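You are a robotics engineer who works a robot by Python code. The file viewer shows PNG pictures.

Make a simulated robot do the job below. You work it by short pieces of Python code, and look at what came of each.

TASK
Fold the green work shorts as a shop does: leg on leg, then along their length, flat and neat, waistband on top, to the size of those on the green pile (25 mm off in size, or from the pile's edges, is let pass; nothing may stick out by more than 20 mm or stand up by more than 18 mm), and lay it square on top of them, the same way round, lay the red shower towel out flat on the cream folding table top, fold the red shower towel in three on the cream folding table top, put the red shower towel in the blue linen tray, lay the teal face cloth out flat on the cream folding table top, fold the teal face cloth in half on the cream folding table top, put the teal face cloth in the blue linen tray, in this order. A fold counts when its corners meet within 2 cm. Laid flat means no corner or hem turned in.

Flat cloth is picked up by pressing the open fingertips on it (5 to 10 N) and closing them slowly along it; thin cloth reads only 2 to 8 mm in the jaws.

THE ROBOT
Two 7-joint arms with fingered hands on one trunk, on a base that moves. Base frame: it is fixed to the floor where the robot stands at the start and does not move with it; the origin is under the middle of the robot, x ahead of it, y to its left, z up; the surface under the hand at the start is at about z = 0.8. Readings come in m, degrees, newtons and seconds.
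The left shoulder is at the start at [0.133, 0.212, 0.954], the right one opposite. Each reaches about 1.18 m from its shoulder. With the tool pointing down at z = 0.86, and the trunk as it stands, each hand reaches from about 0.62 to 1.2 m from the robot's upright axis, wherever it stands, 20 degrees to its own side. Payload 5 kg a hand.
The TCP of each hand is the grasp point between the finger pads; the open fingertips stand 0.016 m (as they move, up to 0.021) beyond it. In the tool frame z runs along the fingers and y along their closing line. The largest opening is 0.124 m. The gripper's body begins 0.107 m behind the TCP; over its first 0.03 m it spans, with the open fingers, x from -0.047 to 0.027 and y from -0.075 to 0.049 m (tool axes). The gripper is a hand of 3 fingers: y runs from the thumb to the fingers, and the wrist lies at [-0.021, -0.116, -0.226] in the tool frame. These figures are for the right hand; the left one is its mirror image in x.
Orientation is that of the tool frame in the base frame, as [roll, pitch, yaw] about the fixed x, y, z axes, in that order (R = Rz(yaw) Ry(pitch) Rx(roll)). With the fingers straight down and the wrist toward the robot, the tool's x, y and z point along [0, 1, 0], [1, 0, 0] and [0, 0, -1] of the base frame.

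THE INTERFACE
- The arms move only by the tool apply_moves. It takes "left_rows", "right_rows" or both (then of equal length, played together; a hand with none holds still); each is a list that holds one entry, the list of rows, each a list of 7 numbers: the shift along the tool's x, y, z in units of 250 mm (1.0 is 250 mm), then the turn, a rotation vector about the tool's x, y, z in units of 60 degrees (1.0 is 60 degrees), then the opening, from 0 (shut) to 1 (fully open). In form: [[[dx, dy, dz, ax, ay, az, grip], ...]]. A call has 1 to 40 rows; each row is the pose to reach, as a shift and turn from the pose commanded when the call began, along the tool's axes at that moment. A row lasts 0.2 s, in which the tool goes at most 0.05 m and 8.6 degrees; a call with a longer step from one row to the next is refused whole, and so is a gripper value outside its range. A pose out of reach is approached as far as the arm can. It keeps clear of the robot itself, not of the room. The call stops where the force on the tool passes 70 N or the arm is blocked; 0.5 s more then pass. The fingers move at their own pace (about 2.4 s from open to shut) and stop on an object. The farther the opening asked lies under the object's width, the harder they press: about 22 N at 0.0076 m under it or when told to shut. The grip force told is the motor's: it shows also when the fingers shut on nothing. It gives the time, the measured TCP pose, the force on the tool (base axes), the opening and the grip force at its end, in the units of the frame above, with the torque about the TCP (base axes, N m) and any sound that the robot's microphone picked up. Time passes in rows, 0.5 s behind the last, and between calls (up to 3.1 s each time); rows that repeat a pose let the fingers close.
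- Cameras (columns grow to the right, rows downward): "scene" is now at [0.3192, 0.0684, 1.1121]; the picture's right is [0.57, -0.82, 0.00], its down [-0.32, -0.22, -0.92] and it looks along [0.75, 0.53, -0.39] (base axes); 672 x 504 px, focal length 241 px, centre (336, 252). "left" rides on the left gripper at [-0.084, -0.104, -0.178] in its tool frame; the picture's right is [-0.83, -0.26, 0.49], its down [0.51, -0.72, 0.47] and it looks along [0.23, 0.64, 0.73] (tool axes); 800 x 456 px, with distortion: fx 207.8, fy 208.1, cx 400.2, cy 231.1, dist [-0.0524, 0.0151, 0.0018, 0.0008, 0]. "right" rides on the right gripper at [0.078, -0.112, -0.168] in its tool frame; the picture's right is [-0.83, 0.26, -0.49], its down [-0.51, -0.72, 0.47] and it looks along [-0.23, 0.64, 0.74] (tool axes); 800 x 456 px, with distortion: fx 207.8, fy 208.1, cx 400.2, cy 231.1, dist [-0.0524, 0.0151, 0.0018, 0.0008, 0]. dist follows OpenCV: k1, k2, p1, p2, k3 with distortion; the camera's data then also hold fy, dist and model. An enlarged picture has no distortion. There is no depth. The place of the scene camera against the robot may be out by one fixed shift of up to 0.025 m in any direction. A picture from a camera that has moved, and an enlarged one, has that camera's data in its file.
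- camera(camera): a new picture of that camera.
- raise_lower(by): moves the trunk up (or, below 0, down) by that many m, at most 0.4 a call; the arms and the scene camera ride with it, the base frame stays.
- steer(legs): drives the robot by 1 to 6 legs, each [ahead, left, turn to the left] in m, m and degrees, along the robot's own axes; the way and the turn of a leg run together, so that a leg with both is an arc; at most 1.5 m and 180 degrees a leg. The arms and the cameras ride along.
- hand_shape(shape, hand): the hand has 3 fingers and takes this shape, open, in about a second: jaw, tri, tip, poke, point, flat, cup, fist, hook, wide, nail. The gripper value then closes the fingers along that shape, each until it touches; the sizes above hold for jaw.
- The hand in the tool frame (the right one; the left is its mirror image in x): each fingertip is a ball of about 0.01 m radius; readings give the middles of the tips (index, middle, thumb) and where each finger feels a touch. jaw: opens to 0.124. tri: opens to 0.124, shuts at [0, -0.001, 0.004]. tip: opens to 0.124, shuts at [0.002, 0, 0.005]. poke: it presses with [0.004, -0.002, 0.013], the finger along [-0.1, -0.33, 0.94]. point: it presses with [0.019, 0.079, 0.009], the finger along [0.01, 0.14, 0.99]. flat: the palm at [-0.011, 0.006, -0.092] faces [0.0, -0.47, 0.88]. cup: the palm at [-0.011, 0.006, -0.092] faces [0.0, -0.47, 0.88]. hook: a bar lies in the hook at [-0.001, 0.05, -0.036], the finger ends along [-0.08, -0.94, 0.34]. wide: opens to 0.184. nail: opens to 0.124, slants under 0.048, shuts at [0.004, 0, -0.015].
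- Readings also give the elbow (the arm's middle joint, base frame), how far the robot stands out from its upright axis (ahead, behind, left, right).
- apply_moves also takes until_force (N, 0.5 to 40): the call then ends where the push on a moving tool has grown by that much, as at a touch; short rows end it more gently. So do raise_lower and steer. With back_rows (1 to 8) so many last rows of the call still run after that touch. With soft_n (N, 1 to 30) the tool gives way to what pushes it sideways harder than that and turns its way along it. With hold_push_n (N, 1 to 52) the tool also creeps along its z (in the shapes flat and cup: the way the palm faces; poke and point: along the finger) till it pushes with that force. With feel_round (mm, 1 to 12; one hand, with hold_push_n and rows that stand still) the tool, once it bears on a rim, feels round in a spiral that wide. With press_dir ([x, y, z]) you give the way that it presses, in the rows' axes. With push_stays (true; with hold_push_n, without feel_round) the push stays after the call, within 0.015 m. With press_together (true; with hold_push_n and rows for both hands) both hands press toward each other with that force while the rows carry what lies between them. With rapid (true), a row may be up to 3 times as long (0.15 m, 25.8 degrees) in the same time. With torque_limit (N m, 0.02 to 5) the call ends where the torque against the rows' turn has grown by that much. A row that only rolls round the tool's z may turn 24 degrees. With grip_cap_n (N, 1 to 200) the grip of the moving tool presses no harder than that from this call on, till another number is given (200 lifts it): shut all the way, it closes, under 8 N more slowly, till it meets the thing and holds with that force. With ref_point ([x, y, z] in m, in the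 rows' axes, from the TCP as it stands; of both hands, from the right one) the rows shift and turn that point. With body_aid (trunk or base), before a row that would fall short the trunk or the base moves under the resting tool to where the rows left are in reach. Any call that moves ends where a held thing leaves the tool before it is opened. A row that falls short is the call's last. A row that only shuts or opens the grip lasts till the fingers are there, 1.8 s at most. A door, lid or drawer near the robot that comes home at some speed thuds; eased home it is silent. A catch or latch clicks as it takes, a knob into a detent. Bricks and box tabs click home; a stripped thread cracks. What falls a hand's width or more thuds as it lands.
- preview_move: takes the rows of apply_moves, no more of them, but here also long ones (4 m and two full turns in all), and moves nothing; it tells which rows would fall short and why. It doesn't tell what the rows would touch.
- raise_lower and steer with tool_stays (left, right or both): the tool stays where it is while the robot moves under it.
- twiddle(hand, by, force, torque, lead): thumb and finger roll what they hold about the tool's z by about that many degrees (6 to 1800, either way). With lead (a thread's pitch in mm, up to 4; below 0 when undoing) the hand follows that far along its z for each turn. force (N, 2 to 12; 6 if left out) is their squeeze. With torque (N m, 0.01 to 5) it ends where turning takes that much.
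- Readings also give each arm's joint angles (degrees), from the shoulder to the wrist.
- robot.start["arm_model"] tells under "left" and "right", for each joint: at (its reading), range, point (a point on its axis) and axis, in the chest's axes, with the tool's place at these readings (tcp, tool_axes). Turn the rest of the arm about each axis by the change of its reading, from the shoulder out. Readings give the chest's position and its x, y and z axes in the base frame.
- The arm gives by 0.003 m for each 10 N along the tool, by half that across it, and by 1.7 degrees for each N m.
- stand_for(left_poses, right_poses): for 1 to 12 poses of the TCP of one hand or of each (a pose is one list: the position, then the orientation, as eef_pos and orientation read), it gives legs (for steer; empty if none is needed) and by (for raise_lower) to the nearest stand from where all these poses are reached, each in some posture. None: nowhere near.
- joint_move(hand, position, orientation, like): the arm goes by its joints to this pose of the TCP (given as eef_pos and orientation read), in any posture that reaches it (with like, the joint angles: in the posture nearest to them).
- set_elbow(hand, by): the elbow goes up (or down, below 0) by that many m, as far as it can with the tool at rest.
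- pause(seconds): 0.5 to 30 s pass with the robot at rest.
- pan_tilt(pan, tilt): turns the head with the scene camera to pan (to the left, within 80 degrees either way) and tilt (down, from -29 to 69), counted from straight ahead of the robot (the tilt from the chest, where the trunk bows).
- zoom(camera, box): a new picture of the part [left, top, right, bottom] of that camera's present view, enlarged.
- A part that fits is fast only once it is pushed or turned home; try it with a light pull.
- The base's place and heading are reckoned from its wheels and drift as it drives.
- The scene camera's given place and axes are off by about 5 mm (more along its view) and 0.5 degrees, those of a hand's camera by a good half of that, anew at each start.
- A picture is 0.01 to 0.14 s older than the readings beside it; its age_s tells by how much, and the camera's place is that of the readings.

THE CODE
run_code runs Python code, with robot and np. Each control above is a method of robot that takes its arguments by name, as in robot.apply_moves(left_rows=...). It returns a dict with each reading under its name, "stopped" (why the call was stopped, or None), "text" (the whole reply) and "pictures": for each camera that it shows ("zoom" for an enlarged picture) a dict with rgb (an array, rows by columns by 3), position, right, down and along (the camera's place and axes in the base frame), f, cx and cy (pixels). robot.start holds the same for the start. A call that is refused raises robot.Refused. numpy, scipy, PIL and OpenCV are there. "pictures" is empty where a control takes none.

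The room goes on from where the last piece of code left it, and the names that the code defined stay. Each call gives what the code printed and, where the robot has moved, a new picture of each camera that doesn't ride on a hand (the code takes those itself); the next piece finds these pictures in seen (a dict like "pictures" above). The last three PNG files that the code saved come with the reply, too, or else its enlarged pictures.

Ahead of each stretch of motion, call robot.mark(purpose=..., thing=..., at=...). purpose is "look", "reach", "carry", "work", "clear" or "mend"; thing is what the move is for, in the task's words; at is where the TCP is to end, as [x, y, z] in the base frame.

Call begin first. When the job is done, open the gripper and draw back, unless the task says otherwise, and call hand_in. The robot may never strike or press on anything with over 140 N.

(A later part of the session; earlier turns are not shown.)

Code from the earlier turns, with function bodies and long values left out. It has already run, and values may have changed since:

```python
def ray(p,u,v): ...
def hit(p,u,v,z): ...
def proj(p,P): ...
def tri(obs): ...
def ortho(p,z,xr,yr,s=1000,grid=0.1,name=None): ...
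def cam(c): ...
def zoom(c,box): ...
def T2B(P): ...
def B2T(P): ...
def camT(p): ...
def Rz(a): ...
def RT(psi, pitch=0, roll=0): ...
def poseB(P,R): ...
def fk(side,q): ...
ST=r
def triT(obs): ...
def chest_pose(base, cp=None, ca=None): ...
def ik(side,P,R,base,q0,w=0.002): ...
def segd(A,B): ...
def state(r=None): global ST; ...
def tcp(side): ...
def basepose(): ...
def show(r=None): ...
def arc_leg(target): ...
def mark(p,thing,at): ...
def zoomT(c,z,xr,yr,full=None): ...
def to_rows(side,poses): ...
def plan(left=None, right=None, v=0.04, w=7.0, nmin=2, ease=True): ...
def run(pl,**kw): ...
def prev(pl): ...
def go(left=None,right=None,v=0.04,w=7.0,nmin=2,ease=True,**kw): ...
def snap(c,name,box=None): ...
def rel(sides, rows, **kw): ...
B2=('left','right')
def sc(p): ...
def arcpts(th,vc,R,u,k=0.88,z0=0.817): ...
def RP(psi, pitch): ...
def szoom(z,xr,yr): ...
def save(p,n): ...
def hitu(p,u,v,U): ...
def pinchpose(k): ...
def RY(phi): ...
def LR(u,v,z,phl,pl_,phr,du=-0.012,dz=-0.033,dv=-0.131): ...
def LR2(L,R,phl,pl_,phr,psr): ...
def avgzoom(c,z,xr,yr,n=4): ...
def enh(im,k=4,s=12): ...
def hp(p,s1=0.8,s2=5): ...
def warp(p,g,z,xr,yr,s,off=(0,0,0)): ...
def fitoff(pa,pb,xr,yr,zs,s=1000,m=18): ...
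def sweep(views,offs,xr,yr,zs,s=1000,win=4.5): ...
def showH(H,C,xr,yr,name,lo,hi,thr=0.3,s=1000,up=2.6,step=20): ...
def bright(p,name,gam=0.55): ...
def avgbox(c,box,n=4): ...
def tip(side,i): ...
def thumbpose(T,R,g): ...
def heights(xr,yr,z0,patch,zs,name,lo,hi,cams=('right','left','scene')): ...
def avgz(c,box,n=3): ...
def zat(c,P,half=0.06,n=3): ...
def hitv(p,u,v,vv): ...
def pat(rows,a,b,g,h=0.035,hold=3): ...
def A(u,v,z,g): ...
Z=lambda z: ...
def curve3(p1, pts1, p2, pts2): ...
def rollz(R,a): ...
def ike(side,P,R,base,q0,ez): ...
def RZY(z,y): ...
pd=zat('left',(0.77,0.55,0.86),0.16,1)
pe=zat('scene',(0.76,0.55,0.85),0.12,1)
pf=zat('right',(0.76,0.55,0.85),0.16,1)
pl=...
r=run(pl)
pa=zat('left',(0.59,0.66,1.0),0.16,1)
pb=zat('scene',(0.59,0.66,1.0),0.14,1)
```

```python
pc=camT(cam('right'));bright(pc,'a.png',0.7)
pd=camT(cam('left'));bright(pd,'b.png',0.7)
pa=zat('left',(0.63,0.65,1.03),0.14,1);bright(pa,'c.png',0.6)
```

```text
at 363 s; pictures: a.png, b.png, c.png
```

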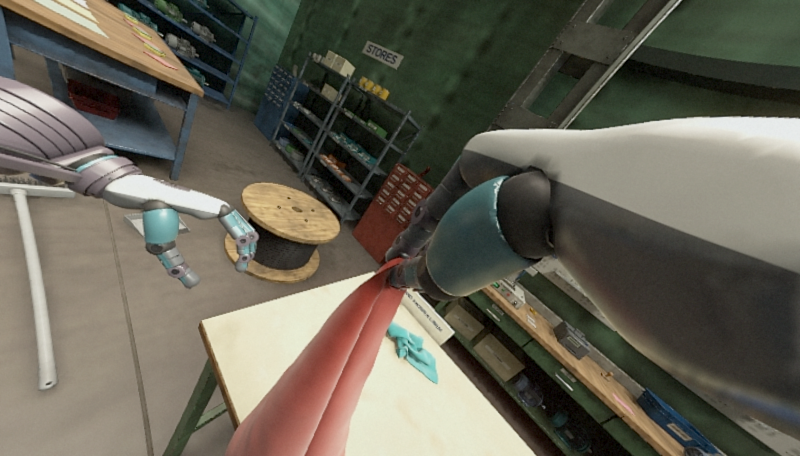

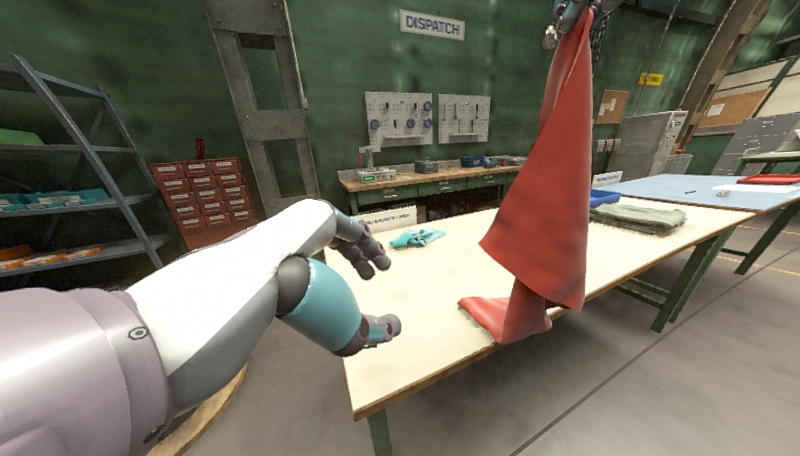

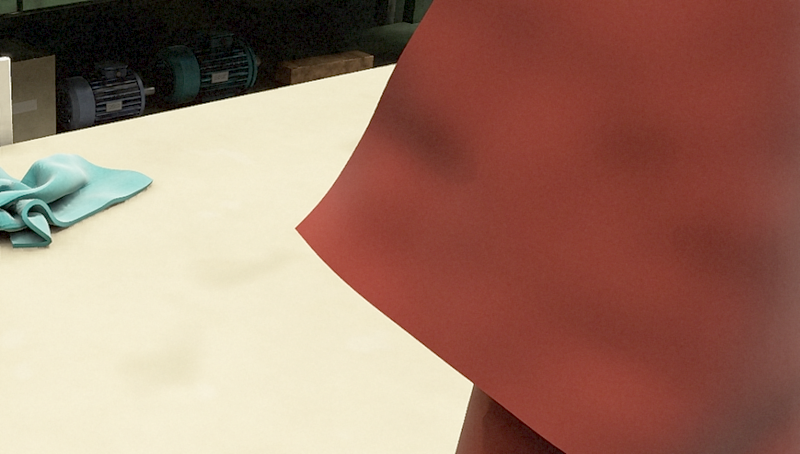

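```python
def onsph(p,u,v,c,rad):
    o,d=ray(p,u,v);b=d@(o-c);disc=b*b-((o-c)@(o-c)-rad*rad)
    return [ (o+d*(-b+s*np.sqrt(max(disc,0)))).round(3) for s in(-1,1)],disc
print(onsph(pa,296,229,tcp('right')[0],0.307),pa['position'])
pb=zat('scene',(0.63,0.65,1.03),0.14,1);bright(pb,'a.png',0.6)
o,d=ray(pa,296,229)
for t in np.arange(0.25,0.5,0.03): print((o+d*t).round(3),proj(pb,o+d*t).round(),np.linalg.norm(o+d*t-tcp('right')[0]).round(3))
```

```text
([array([0.482, 0.829, 1.133]), array([0.68 , 0.645, 1.007])], np.float64(0.022280304609757343)) [0.4092 0.8967 1.1792]
[0.575 0.742 1.074] [ 73. 238.] 0.268
[0.595 0.724 1.061] [136. 237.] 0.269
[0.615 0.705 1.049] [194. 235.] 0.273
[0.635 0.687 1.036] [248. 233.] 0.28
[0.655 0.668 1.023] [297. 232.] 0.29
[0.675 0.65  1.011] [343. 230.] 0.303
[0.695 0.631 0.998] [385. 229.] 0.318
[0.715 0.613 0.985] [425. 228.] 0.335
[0.735 0.594 0.973] [462. 227.] 0.354
at 363 s; pictures: a.png
```

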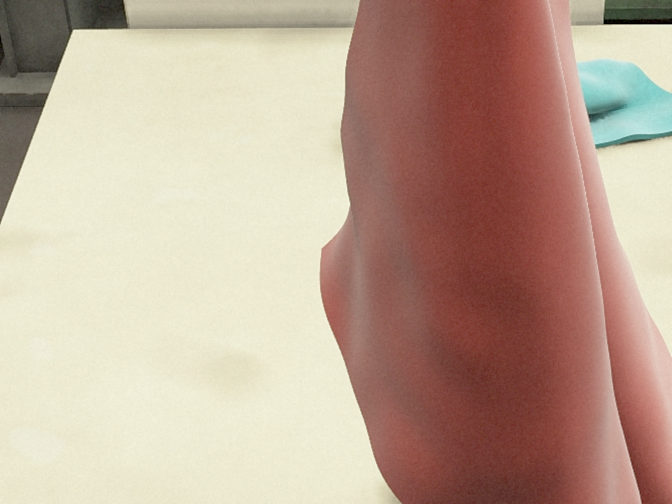

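```python
RAn=RZY((-0.3,-0.75,-0.58),(0.88,-0.47,0))
pl=plan(left=[((0.665,0.83,1.07),RAn,0.4)],right=[((0.60,0.59,1.30),RT(82,30),0)],v=0.02,w=4)
prev(pl)
q,err,ang,pts=ik('left',(0.63,0.67,1.02),RAn,basepose(),np.array(ST['left_joint angles']),0.05);print(q.round(),err,pts.round(2))
```

```text
rows 13 every row is in reach
left fingertips at the last pose, as now bent (base frame): [[0.383, 0.993, 1.076], [0.385, 1.008, 1.055], [0.315, 1.004, 1.065]]
right fingertips at the last pose, as now bent (base frame): [[0.357, 0.76, 1.298], [0.384, 0.762, 1.297], [0.37, 0.749, 1.29]]
[ 82.  47. -53.  99. 104. -47.  25.] 0.00011882385650203424 [[-0.04  0.74  1.23]
 [-0.04  0.83  1.23]
 [ 0.04  0.93  1.18]
 [ 0.25  1.16  1.05]
 [ 0.38  1.09  1.07]
 [ 0.6   0.9   1.13]
 [ 0.61  0.85  1.1 ]
 [ 0.63  0.67  1.02]]
at 363 s; pictures: scene
```

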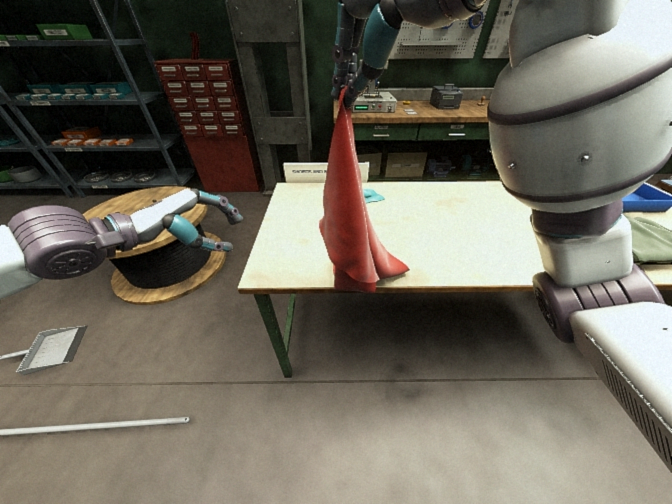

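```python
mark('reach','red shower towel',(0.665,0.83,1.07))
r=run(pl);show(r)
pa=zat('left',(0.62,0.66,1.02),0.14,1);bright(pa,'a.png',0.6)
pb=zat('scene',(0.62,0.66,1.02),0.14,1);bright(pb,'b.png',0.6)
```

```text
t 366.5 stopped None base [-0.1151  0.6169  0.1   ]
left [0.6656 0.8304 1.0695] z [-0.3  -0.75 -0.59] y [ 0.91 -0.4   0.05] F [ 0.8 -0.2  0.9] gap 0.0466 ff 0.1 
    q [92.7, 58.0, -60.6, 87.8, 127.4, -54.1, 5.3] elb [0.22 1.22 1.13]
right [0.6001 0.5893 1.3005] z [ 0.07  0.49 -0.87] y [0.12 0.86 0.5 ] F [-0.2 -0.2 -1. ] gap 0.0 ff 21.1 
    q [92.0, 20.1, -16.9, 97.1, 92.4, -90.2, -20.2] elb [0.38 0.25 1.07]
  > left joints allow a turn about the tool's z of: [100.0, -160.0]
  > right joints allow a turn about the tool's z of: [220.0, -140.0]
at 369 s; pictures: scene, a.png, b.png
```

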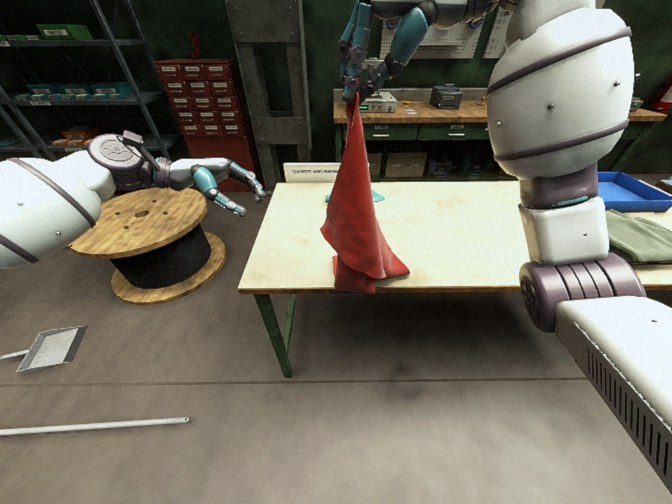

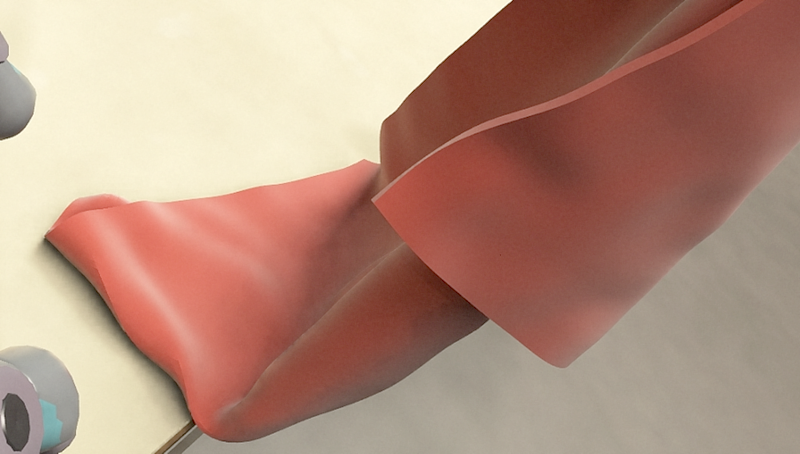

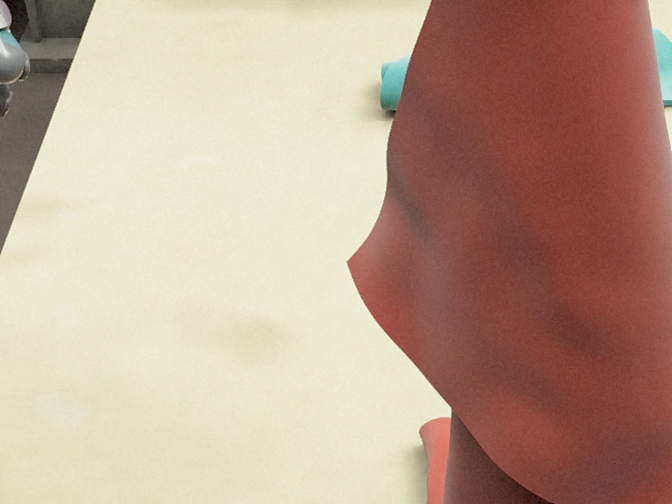

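```python
print('A',tri([(pa,373,200),(pb,347,262)]))
print(curve3(pb,[(365,238),(382,210),(387,170),(400,110)],pa,[(373,200),(410,170),(460,138),(510,120),(580,95),(650,62),(750,10)]))
print(curve3(pb,[(360,295),(385,332),(420,372),(452,408)],pa,[(373,200),(400,238),(440,277),(490,320),(530,350),(565,367)]))
pa=zat('left',(0.62,0.66,1.02),0.14,1);bright(pa,'a.png',0.6)
pb=zat('scene',(0.62,0.66,1.02),0.14,1);bright(pb,'b.png',0.6)
```

```text
A (array([0.6288, 0.6545, 1.012 ]), [0.0034, 0.0034])
[array([0.6301, 0.6483, 1.0199]), array([0.6279, 0.6406, 1.0356]), array([0.6212, 0.6377, 1.0593]), array([0.6065, 0.6315, 1.0951])]
[array([0.6048, 0.6497, 1.0092]), array([0.5897, 0.6391, 1.0018]), array([0.5762, 0.6247, 0.9918]), array([0.5631, 0.6117, 0.984 ])]
at 369 s; pictures: a.png, b.png
```

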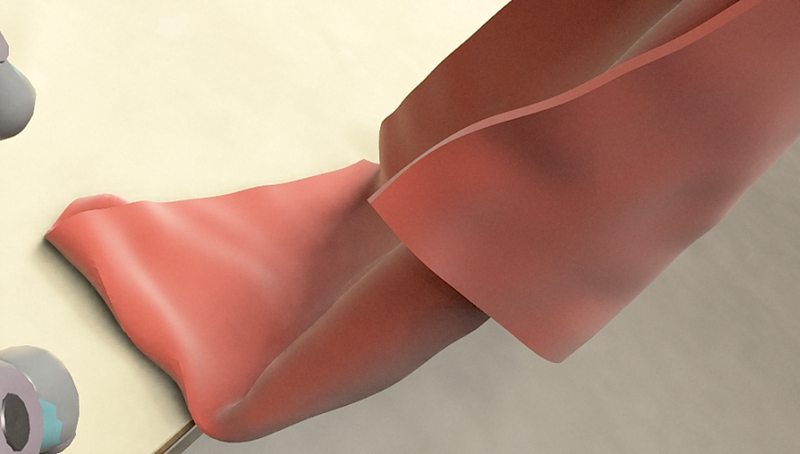

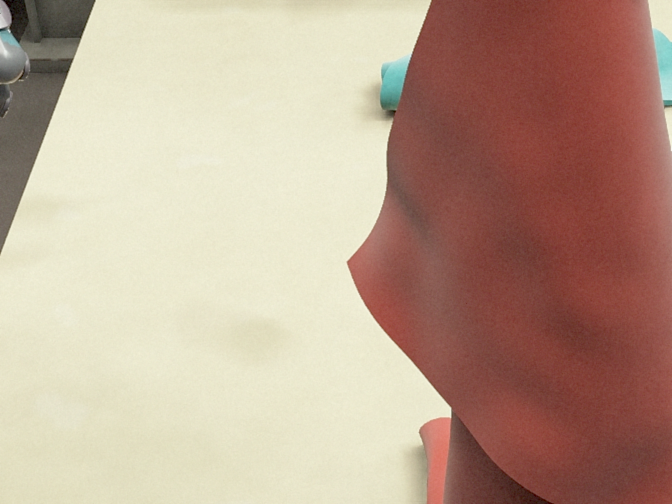

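```python
RAn=RZY((-0.55,-0.65,-0.52),(0.75,-0.66,0.0));FA=np.array([0.612,0.640,1.022])
mark('reach','red shower towel',FA)
pl=plan(left=[(FA-RAn[:,2]*0.10+[0,0.02,-0.005],RAn,0.33),(FA-RAn[:,2]*0.04,RAn,0.33)],v=0.025,w=5)
prev(pl);r=run(pl);show(r)
pa=zat('left',FA,0.08,1);bright(pa,'a.png',0.6)
pb=zat('scene',FA,0.08,1);bright(pb,'b.png',0.6)
```

```text
rows 9 every row is in reach
left fingertips at the last pose, as now bent (base frame): [[0.403, 0.819, 1.048], [0.408, 0.831, 1.027], [0.341, 0.849, 1.04]]
t 370.9 stopped None base [-0.1151  0.6169  0.1   ]
left [0.6334 0.6666 1.0429] z [-0.55 -0.65 -0.52] y [ 0.76 -0.65  0.01] F [ 1.2 -0.3  1.1] gap 0.0419 ff 0.1 
    q [94.0, 43.5, -64.3, 85.3, 128.7, -59.7, 4.2] elb [0.3  1.13 1.1 ]
right [0.6006 0.59   1.3002] z [ 0.07  0.49 -0.87] y [0.13 0.86 0.5 ] F [-0.4 -0.4 -0.9] gap 0.0 ff 21.8 
    q [92.2, 20.1, -16.9, 97.1, 92.4, -90.2, -20.1] elb [0.38 0.25 1.07]
  > left joints allow a turn about the tool's z of: [90.0, -150.0]
at 371 s; pictures: scene, a.png, b.png
```

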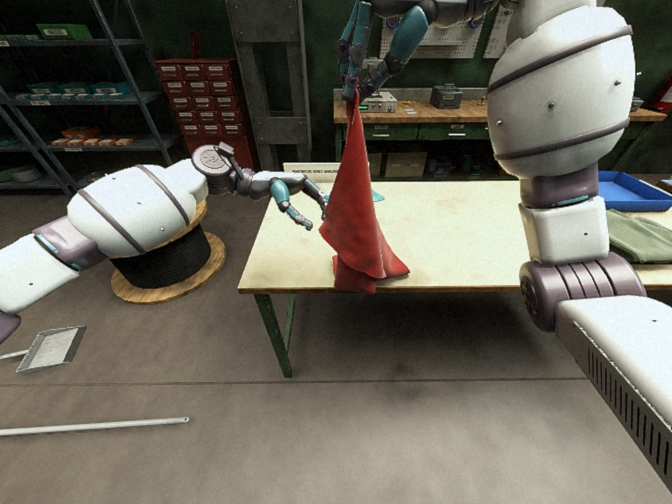

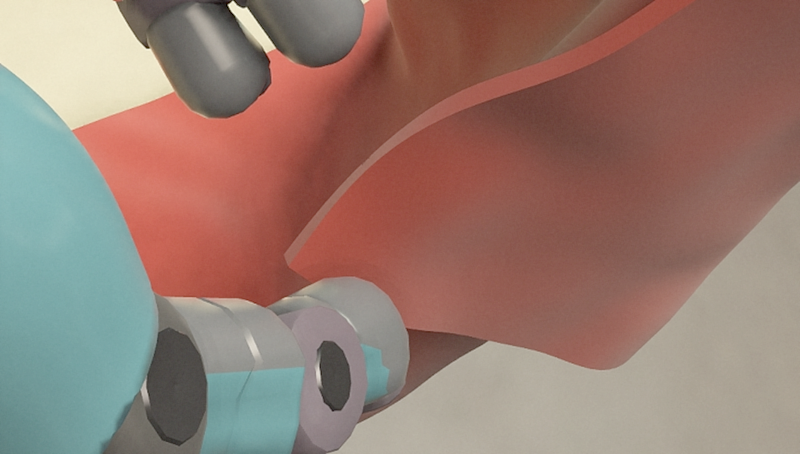

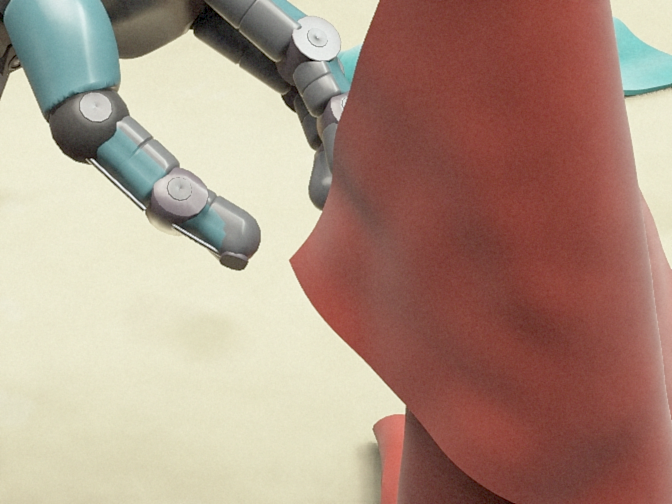

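```python
At,res=tri([(pa,286,258),(pb,289,259)]);print(At,res)
P,R=tcp('left');print('in tool',R.T@(At-P))
print([R.T@(x-P) for x in curve3(pb,[(305,238),(325,205),(335,150)],pa,[(286,258),(320,210),(380,155),(440,112),(500,90),(580,62),(680,5)])])
print([R.T@(x-P) for x in curve3(pb,[(305,295),(335,335),(375,375)],pa,[(286,262),(300,278),(350,305),(410,330),(480,340),(550,358),(610,369)])])
```

```text
[0.6244 0.6587 1.011 ] [0.002, 0.002]
in tool [ 0.0211 -0.0019  0.0267]
[array([0.0126, 0.0028, 0.0252]), array([-0.0063,  0.0074,  0.023 ]), array([-0.0391,  0.0035,  0.0151])]
[array([ 0.0085, -0.0172,  0.0454]), array([ 0.0179, -0.0117,  0.0641]), array([ 0.0289, -0.0031,  0.086 ])]
at 371 s; pictures: none, as the robot has not moved
```

```python
d=R@np.array([0.003,-0.002,0.043]);mark('reach','red shower towel',P+d)
rows=[(d*0.25,0.33),(d*0.6,0.33),(d*0.88,0.27),(d,0.18),(d,0.08),(d,0.0),(d,0.0)]
r=rel(['left'],rows);show(r)
pa=zat('left',P+d,0.08,1);bright(pa,'a.png',0.6)
pb=zat('scene',P+d,0.08,1);bright(pb,'b.png',0.6)
print(np.linalg.norm(tcp('left')[0]-tcp('right')[0]))
```

```text
t 374.1 stopped None base [-0.1152  0.6169  0.1   ]
left [0.6092 0.6408 1.0179] z [-0.55 -0.65 -0.52] y [ 0.76 -0.65  0.01] F [ 1.  -0.5  1.2] gap 0.0062 ff 22.2 
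    q [91.5, 43.7, -64.9, 89.7, 126.5, -55.6, 5.6] elb [0.3  1.13 1.08]
right [0.6006 0.59   1.3001] z [ 0.07  0.49 -0.87] y [0.13 0.86 0.5 ] F [-0.4 -0.2 -0.8] gap 0.0 ff 22.3 
    q [92.2, 20.1, -16.9, 97.1, 92.4, -90.2, -20.1] elb [0.38 0.25 1.07]
  > left_mean force: [1.05, -0.06, 1.09]
  > right_mean force: [-0.24, -0.39, -0.85]
  > left joints allow a turn about the tool's z of: [100.0, -160.0]
0.2868709117355749
at 374 s; pictures: scene, a.png, b.png
```

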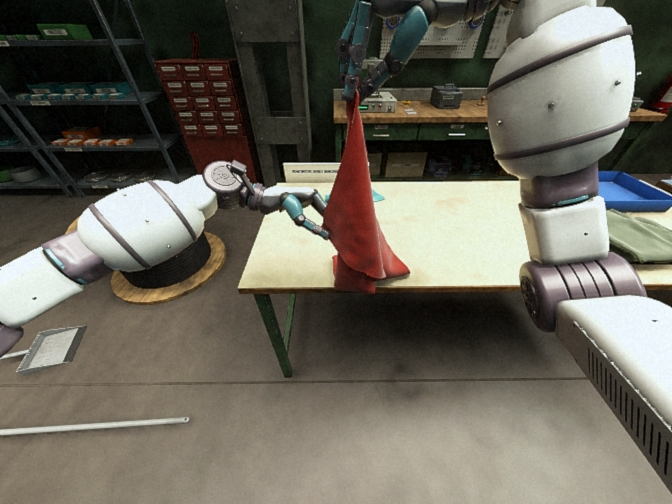

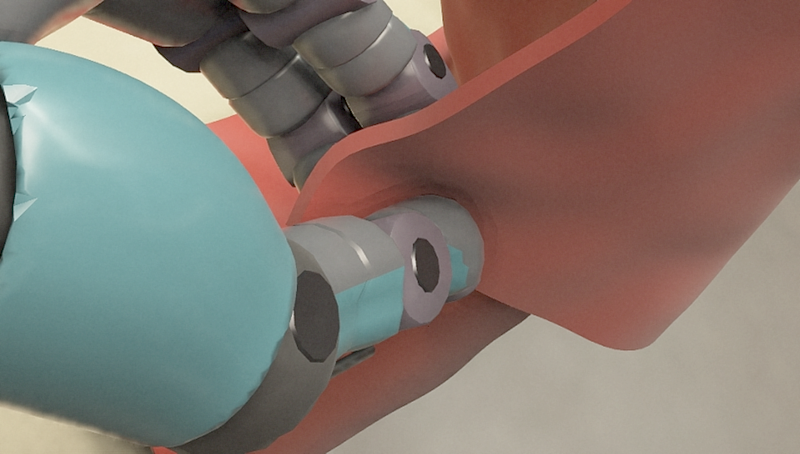

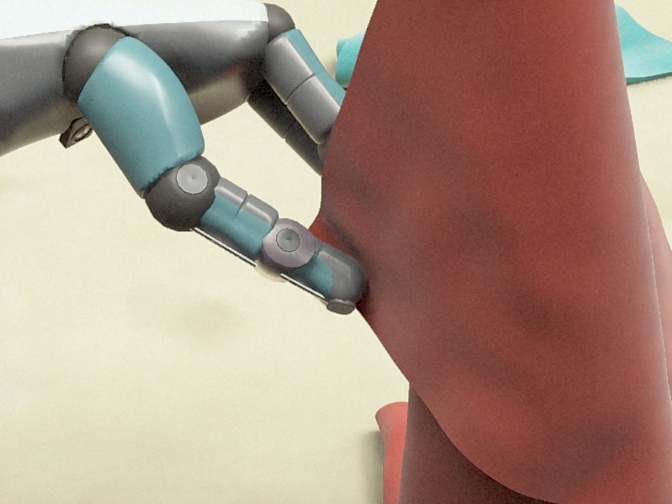

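```python
mark('work','red shower towel',(0.545,0.76,1.26))
pl=plan(left=[((0.58,0.735,1.13),RZY((-0.2,-0.45,-0.87),(0.87,-0.5,0)),0),((0.545,0.76,1.26),RT(-15,18),0)],
        right=[((0.575,0.53,1.29),RT(48,24),0),((0.545,0.475,1.26),RT(15,18),0)],v=0.025,w=6)
prev(pl);print(max(np.linalg.norm(a[0]-b[0]) for a,b in zip(pl['left'],pl['right'])))
r=run(pl);show(r)
pb=zat('scene',(0.55,0.62,1.0),0.3,1);bright(pb,'a.png',0.7)
pc=camT(cam('left'));bright(pc,'b.png',0.7)
```

```text
rows 14 every row is in reach
left fingertips at the last pose, as now bent (base frame): [[0.273, 0.891, 1.26], [0.268, 0.913, 1.26], [0.254, 0.896, 1.256]]
right fingertips at the last pose, as now bent (base frame): [[0.352, 0.642, 1.256], [0.366, 0.617, 1.256], [0.347, 0.624, 1.252]]
0.285
t 377.6 stopped None base [-0.1152  0.6169  0.1   ]
left [0.5457 0.759  1.26  ] z [ 0.3  -0.08 -0.95] y [ 0.92 -0.25  0.31] F [ 0.9 -0.2  0.3] gap 0.0044 ff 21.9 
    q [127.8, 58.6, -71.1, 128.5, 66.0, -77.0, 57.0] elb [0.23 1.22 1.29]
right [0.545  0.4747 1.2602] z [ 0.3   0.08 -0.95] y [0.92 0.25 0.31] F [-0.5 -0.9 -0.3] gap 0.0 ff 22.0 
    q [95.9, 41.3, -30.8, 128.8, 54.4, -101.5, 43.1] elb [0.32 0.1  1.12]
  > left joints allow a turn about the tool's z of: [220.0, -120.0]
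  > right joints allow a turn about the tool's z of: [120.0, -220.0]
at 379 s; pictures: scene, a.png, b.png
```

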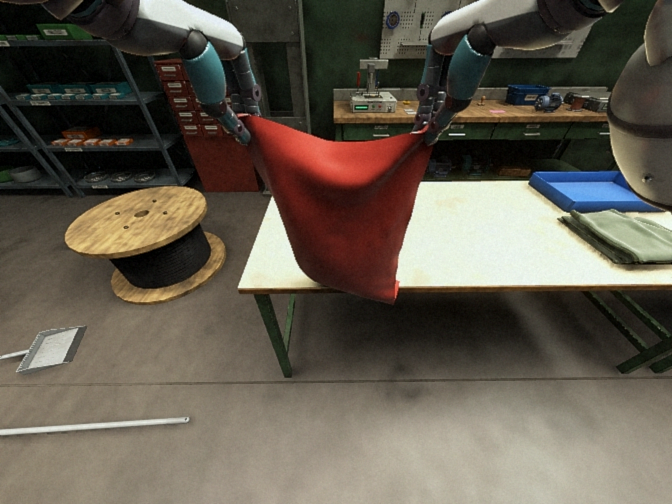

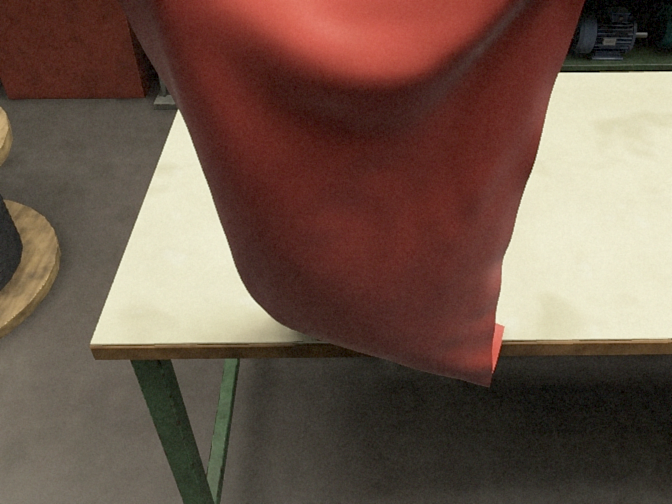

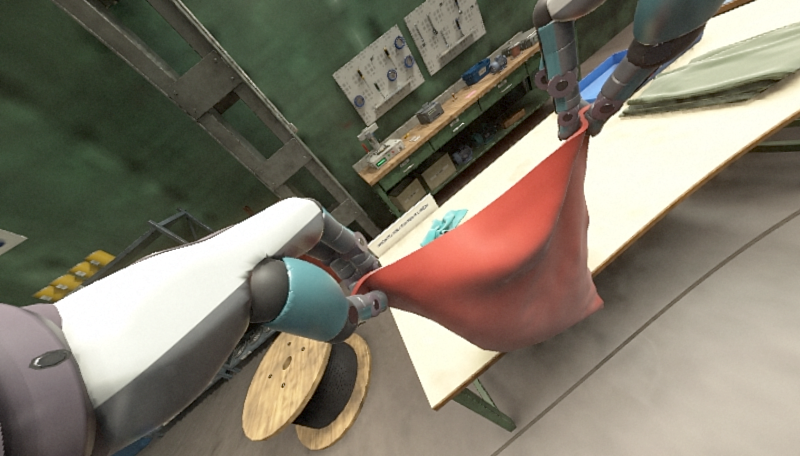

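```python
mark('carry','red shower towel',(0.535,0.21,1.35))
r=go(left=[((0.535,0.768,1.35),RT(-15,22),0)],right=[((0.535,0.467,1.35),RT(15,22),0)],v=0.025);show(r)
r=robot.steer(legs=[arc_leg((-0.115,0.06,0))]);show(r)
pb=zat('scene',(0.55,0.06,1.0),0.3,1);bright(pb,'a.png',0.7)
pc=camT(cam('left'));bright(pc,'b.png',0.7)
```

```text
t 380.5 stopped None base [-0.1152  0.6169  0.1   ]
left [0.5358 0.7687 1.3502] z [ 0.36 -0.09 -0.93] y [ 0.9  -0.24  0.37] F [ 0.8 -0.2  0. ] gap 0.0042 ff 22.1 
    q [134.3, 58.0, -67.3, 125.4, 71.1, -79.9, 54.4] elb [0.23 1.22 1.32]
right [0.5357 0.4666 1.3498] z [ 0.36  0.1  -0.93] y [0.9  0.24 0.37] F [-0.5 -0.8 -0.7] gap 0.0 ff 21.9 
    q [108.7, 44.3, -34.4, 125.4, 61.2, -100.2, 45.7] elb [0.32 0.08 1.21]
  > left joints allow a turn about the tool's z of: [220.0, -120.0]
  > right joints allow a turn about the tool's z of: [120.0, -220.0]
t 386.3 stopped None base [-0.1138  0.0678  0.1   ]
left [0.5329 0.2249 1.3503] z [ 0.36 -0.09 -0.93] y [ 0.9  -0.23  0.37] F [ 0.6 -0.   0.1] gap 0.0042 ff 21.9 
    q [134.3, 58.0, -67.3, 125.4, 71.0, -80.0, 54.5] elb [0.22 0.67 1.32]
right [ 0.5341 -0.0763  1.3495] z [ 0.36  0.1  -0.93] y [0.9  0.25 0.37] F [-0.6 -0.5 -0.3] gap 0.0 ff 21.7 
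    q [108.6, 44.3, -34.4, 125.5, 61.2, -100.2, 45.8] elb [ 0.32 -0.46  1.2 ]
at 388 s; pictures: scene, a.png, b.png
```

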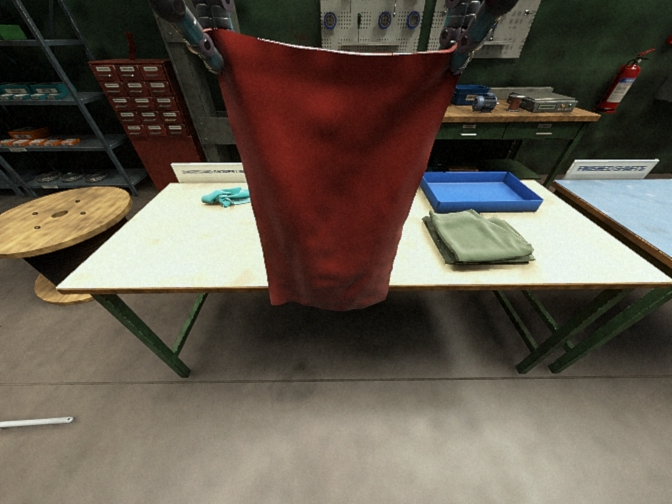

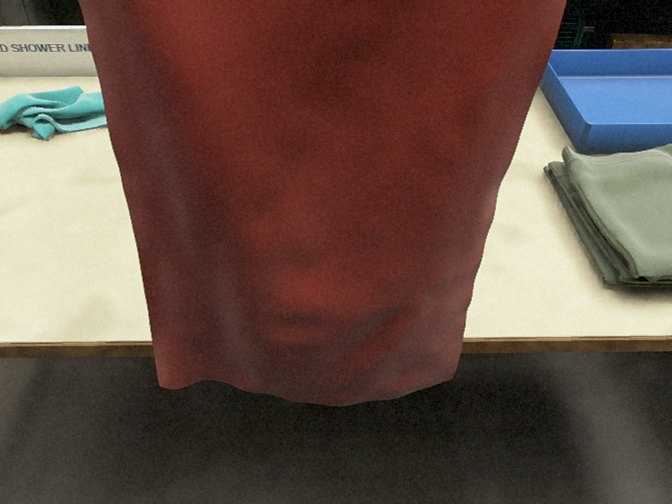

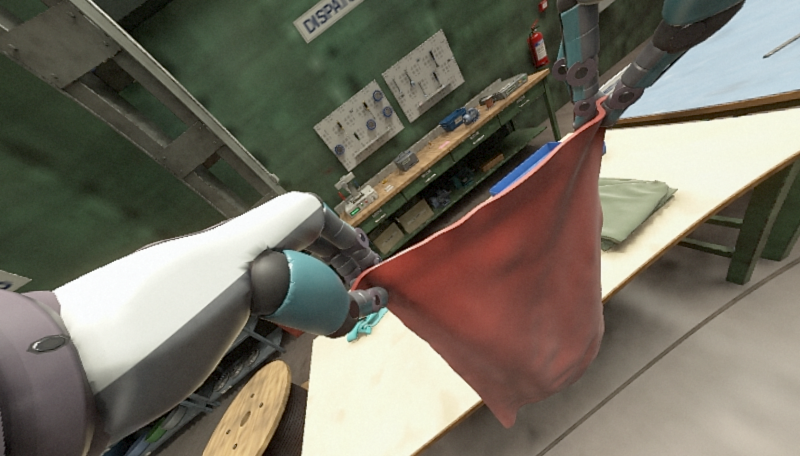

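```python
def hitu(p,u,v,uu):
    o,d=ray(p,u,v);return o+d*(uu-o[0])/d[0]
pb=zat('scene',(0.535,0.07,0.84),0.2,1);bright(pb,'a.png',0.6)
pc=zat('right',(0.535,0.07,0.85),0.25,1);bright(pc,'b.png',0.6)
pd=zat('left',(0.535,0.07,0.85),0.25,1);bright(pd,'c.png',0.6)
```

```text
at 389 s; pictures: a.png, b.png, c.png
```

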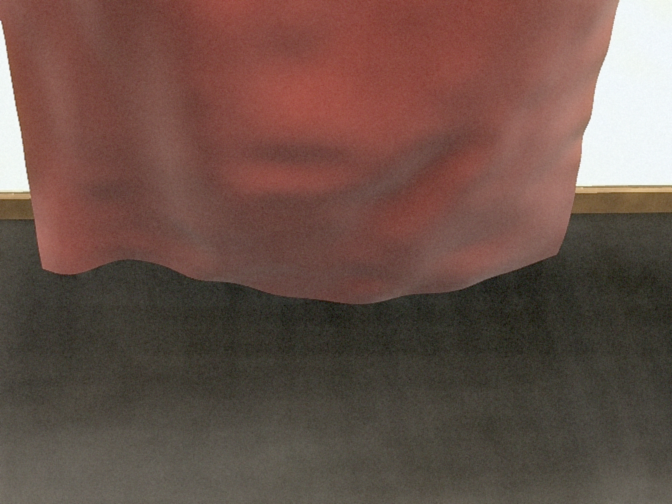

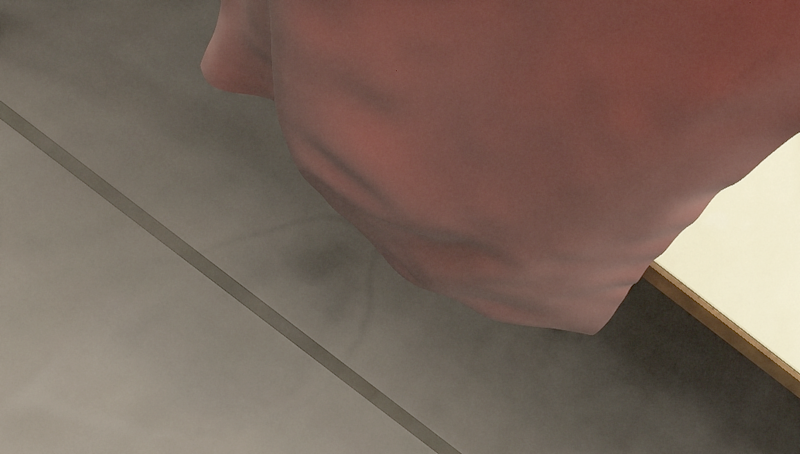

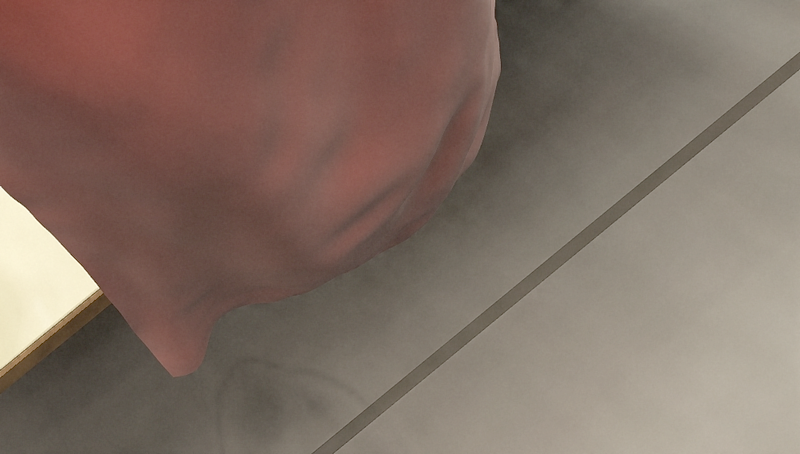

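```python
D=tri([(pb,43,269),(pd,171,376)]);Cc=tri([(pb,557,254),(pc,595,335)]);print(D,Cc)
print(np.linalg.norm(D[0]-tcp('left')[0]),np.linalg.norm(Cc[0]-tcp('right')[0]))
vc=0.074;hw=0.152
RLl=RT(-15,8);RRr=RT(15,8)
def both(u,z,Rl=None,Rr=None,g=0,hw_=None):
    h=hw if hw_ is None else hw_
    return ((u,vc+h,z),RLl if Rl is None else Rl,g),((u,vc-h,z),RRr if Rr is None else Rr,g)
W=[both(0.535,1.15,RT(-15,15),RT(15,15)),both(0.56,0.98,RT(-15,10),RT(15,10)),both(0.65,0.90),both(0.80,0.885)]
pl=plan(left=[w[0] for w in W],right=[w[1] for w in W],v=0.035)
prev(pl)
for s in B2:
    q,err,ang,pts=ike(s,(1.21,vc+(hw if s=='left' else -hw),0.83),RLl if s=='left' else RRr,np.array([0.30,0.068,0]),np.array(ST[s+'_joint angles']),1.0);print(q.round(),err,pts.round(2)[3:])
```

```text
(array([0.5713, 0.2629, 0.7729]), [0.001, 0.001]) (array([ 0.5722, -0.0728,  0.7896]), [0.0012, 0.0012])
0.5798693170626499 0.5611993923206979
rows 20 every row is in reach
left fingertips at the last pose, as now bent (base frame): [[0.691, 0.471, 0.882], [0.685, 0.495, 0.883], [0.672, 0.478, 0.882]]
right fingertips at the last pose, as now bent (base frame): [[0.776, 0.205, 0.881], [0.791, 0.18, 0.881], [0.772, 0.188, 0.879]]
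[ 80.  35. -55.  85.  39. -56.  28.] 3.571455795482277e-08 [[0.71 0.53 1.  ]
 [0.84 0.47 1.  ]
 [1.07 0.28 1.04]
 [1.11 0.27 1.  ]
 [1.21 0.23 0.83]]
[ 80.  35. -55.  85.  39. -57.  29.] 4.0443678886769094e-08 [[ 0.71 -0.39  1.  ]
 [ 0.84 -0.32  1.  ]
 [ 1.07 -0.14  1.04]
 [ 1.11 -0.13  1.  ]
 [ 1.21 -0.08  0.83]]
at 389 s; pictures: scene
```

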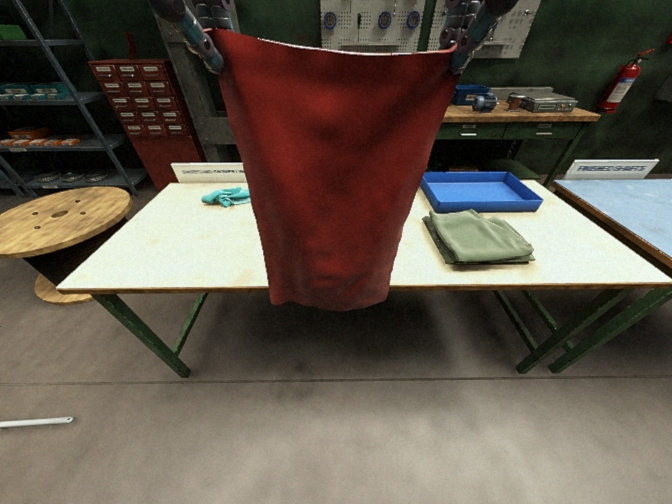

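```python
mark('work','red shower towel',(0.80,vc+hw,0.89))
W=[both(0.525,1.15,RT(-15,15),RT(15,15)),both(0.56,0.99,RT(-15,10),RT(15,10)),both(0.65,0.915),both(0.79,0.895)]
pl=plan(left=[w[0] for w in W],right=[w[1] for w in W],v=0.035)
r=run(pl);show(r)
```

```text
t 393.2 stopped None base [-0.1139  0.0675  0.1   ]
left [0.7899 0.2255 0.8953] z [ 0.13 -0.04 -0.99] y [ 0.96 -0.26  0.14] F [-0.  -0.6  0.7] gap 0.004 ff 21.6 
    q [105.0, 42.3, -86.7, 88.8, 51.0, -48.1, 44.2] elb [0.33 0.58 1.15]
right [ 0.7896 -0.0788  0.8952] z [ 0.14  0.04 -0.99] y [0.96 0.25 0.14] F [-0.6 -0.8 -0.5] gap 0.0 ff 21.9 
    q [82.3, 35.5, -51.6, 89.1, 40.8, -62.8, 28.2] elb [ 0.3  -0.4   1.02]
  > left joints allow a turn about the tool's z of: [170.0, -160.0]
  > right joints allow a turn about the tool's z of: [90.0, -170.0]
at 394 s; pictures: scene
```

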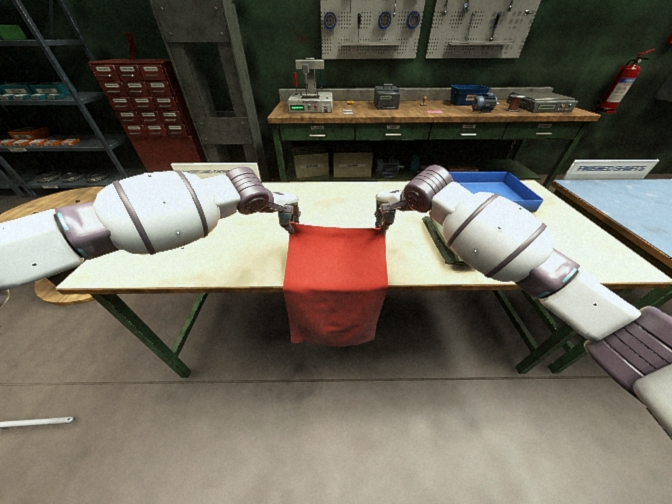

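```python
mark('work','red shower towel',(1.19,vc+hw,0.895))
r=robot.steer(legs=[arc_leg((0.285,0.068,0))]);show(r)
p=szoom(0.805,(0.58,1.3),(-0.2,0.35));ortho(p,0.805,(0.58,1.3),(-0.2,0.35),s=1200,grid=0.05,name='a.png')
```

```text
t 397.2 stopped None base [0.2829 0.069  0.3   ]
left [1.1853 0.2278 0.8954] z [ 0.13 -0.04 -0.99] y [ 0.96 -0.26  0.14] F [ 0.5 -0.5  0.9] gap 0.004 ff 22.4 
    q [105.0, 42.3, -86.7, 88.8, 51.0, -48.1, 44.2] elb [0.72 0.58 1.15]
right [ 1.1857 -0.0764  0.8952] z [ 0.14  0.04 -0.99] y [0.96 0.26 0.14] F [-0.8 -0.7 -0.6] gap 0.0 ff 22.3 
    q [82.3, 35.5, -51.6, 89.2, 40.7, -62.7, 28.3] elb [ 0.7  -0.39  1.02]
at 397 s; pictures: scene, a.png
```

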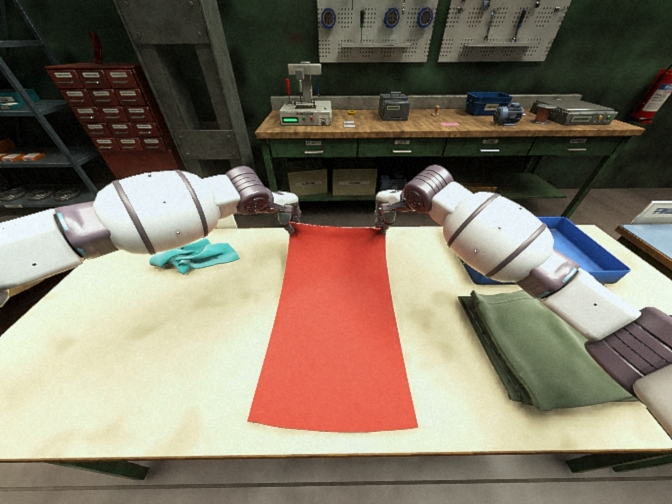

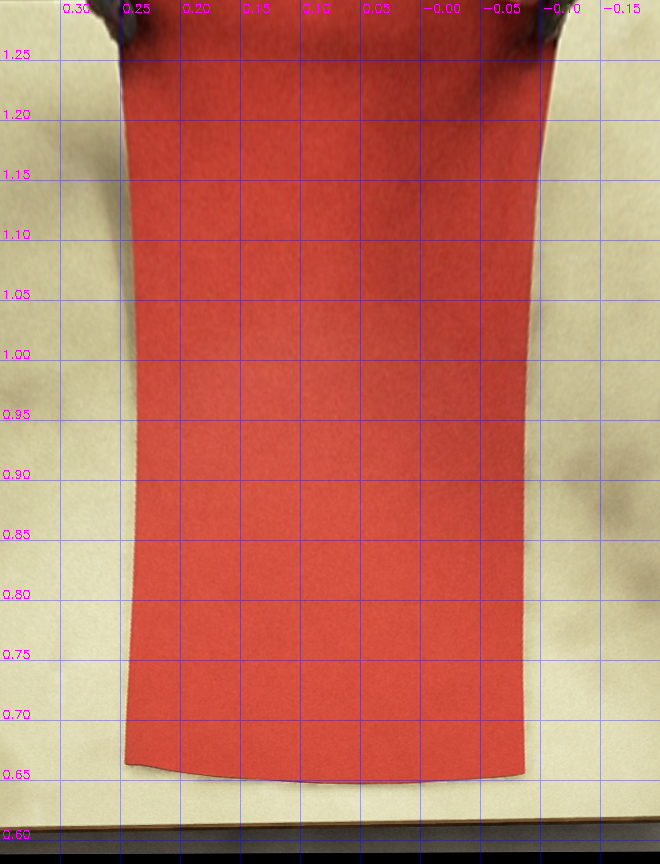

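```python
vc=0.0757;hw=0.152
mark('work','red shower towel',(1.21,vc+hw,0.828))
Rl=RT(-12,-10);Rr=RT(12,-10)
W=[both(1.20,0.86,RT(-13,0),RT(13,0)),both(1.21,0.828,Rl,Rr)]
pl=plan(left=[w[0] for w in W],right=[w[1] for w in W],v=0.02,w=4)
prev(pl);r=run(pl);show(r)
pa=zat('left',tcp('left')[0],0.08,1);bright(pa,'a.png',0.7)
pb=zat('right',tcp('right')[0],0.08,1);bright(pb,'b.png',0.7)
```

```text
rows 7 every row is in reach
left fingertips at the last pose, as now bent (base frame): [[1.076, 0.611, 0.822], [1.069, 0.634, 0.823], [1.057, 0.617, 0.827]]
right fingertips at the last pose, as now bent (base frame): [[1.162, 0.344, 0.823], [1.175, 0.318, 0.824], [1.156, 0.326, 0.825]]
t 399.2 stopped None base [0.2829 0.069  0.3   ]
left [1.2094 0.2278 0.8277] z [-0.17  0.04 -0.99] y [ 0.96 -0.21 -0.17] F [ 0.4 -0.6  0.8] gap 0.0038 ff 22.6 
    q [105.3, 31.0, -88.7, 68.2, 68.4, -57.2, 30.2] elb [0.77 0.5  1.14]
right [ 1.2104 -0.0764  0.8286] z [-0.17 -0.04 -0.99] y [ 0.96  0.2  -0.17] F [-0.6 -0.9 -0.4] gap 0.0 ff 22.5 
    q [87.9, 25.8, -54.6, 68.4, 47.7, -72.4, 20.9] elb [ 0.75 -0.32  1.03]
  > left joints allow a turn about the tool's z of: [70.0, -100.0]
  > right joints allow a turn about the tool's z of: [100.0, -70.0]
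at 399 s; pictures: scene, a.png, b.png
```

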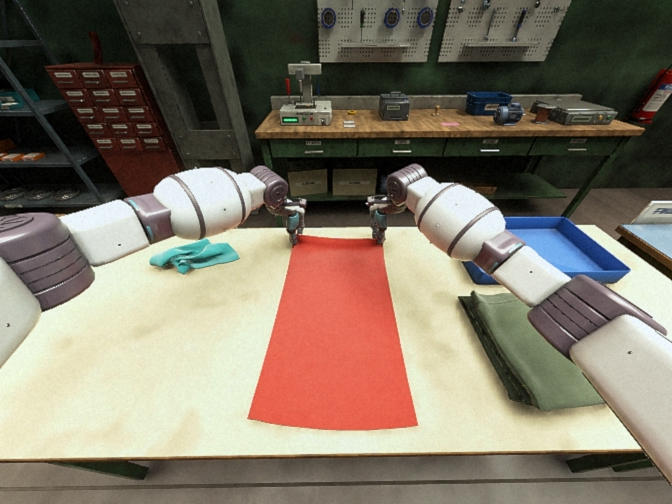

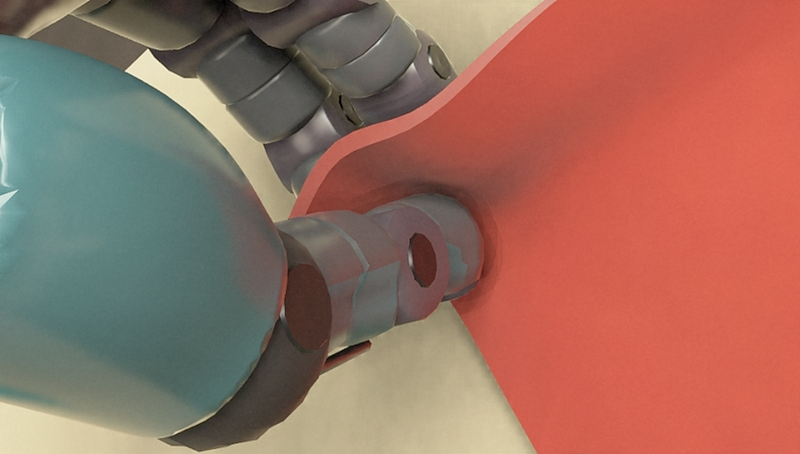

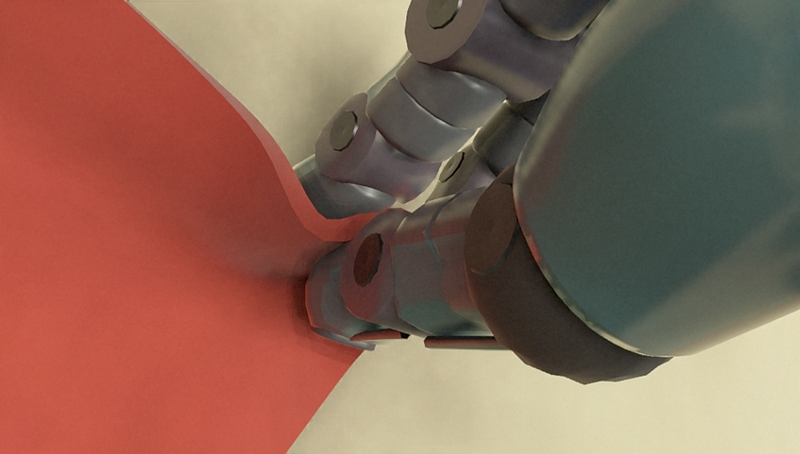

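```python
mark('clear','red shower towel',(1.22,vc+hw,0.89))
wp={}
for s,R1,R2 in(('left',Rl,RT(-12,0)),('right',Rr,RT(12,0))):
    T=tip(s,2)
    wp[s]=[thumbpose(T+[0.002,0,0.002],R1,0.18),thumbpose(T+[0.007,0,0.006],R1,0.36),thumbpose(T+[0.012,0,0.02],R1,0.42),thumbpose(T+[0.0,0,0.06],R2,0.42)]
pl=plan(left=wp['left'],right=wp['right'],v=0.009,w=3);print(len(pl['left']))
r=run(pl);show(r)
p=szoom(0.803,(0.58,1.3),(-0.2,0.35));ortho(p,0.803,(0.58,1.3),(-0.2,0.35),s=1200,grid=0.05,name='a.png');pT=p
pa=zat('left',(1.22,0.22,0.80),0.09,1);bright(pa,'b.png',0.8)
pb=zat('right',(1.22,-0.07,0.80),0.09,1);bright(pb,'c.png',0.8)
```

```text
13
t 402.3 stopped None base [0.2829 0.0691 0.3   ]
left [1.2375 0.2212 0.8896] z [-0.01  0.   -1.  ] y [ 0.98 -0.21 -0.01] F [ 0.9 -0.2  1.3] gap 0.0502 ff 0.0 
    q [107.8, 33.1, -87.2, 72.5, 62.7, -53.3, 34.7] elb [0.77 0.52 1.16]
right [ 1.235  -0.0718  0.8882] z [ 0.  0. -1.] y [0.98 0.21 0.  ] F [-0.2 -1.  -0.3] gap 0.0498 ff 0.0 
    q [88.7, 27.9, -53.1, 73.9, 44.2, -67.9, 23.9] elb [ 0.75 -0.34  1.04]
  > left joints allow a turn about the tool's z of: [80.0, -110.0]
  > right joints allow a turn about the tool's z of: [120.0, -80.0]
at 402 s; pictures: scene, a.png, b.png, c.png
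```

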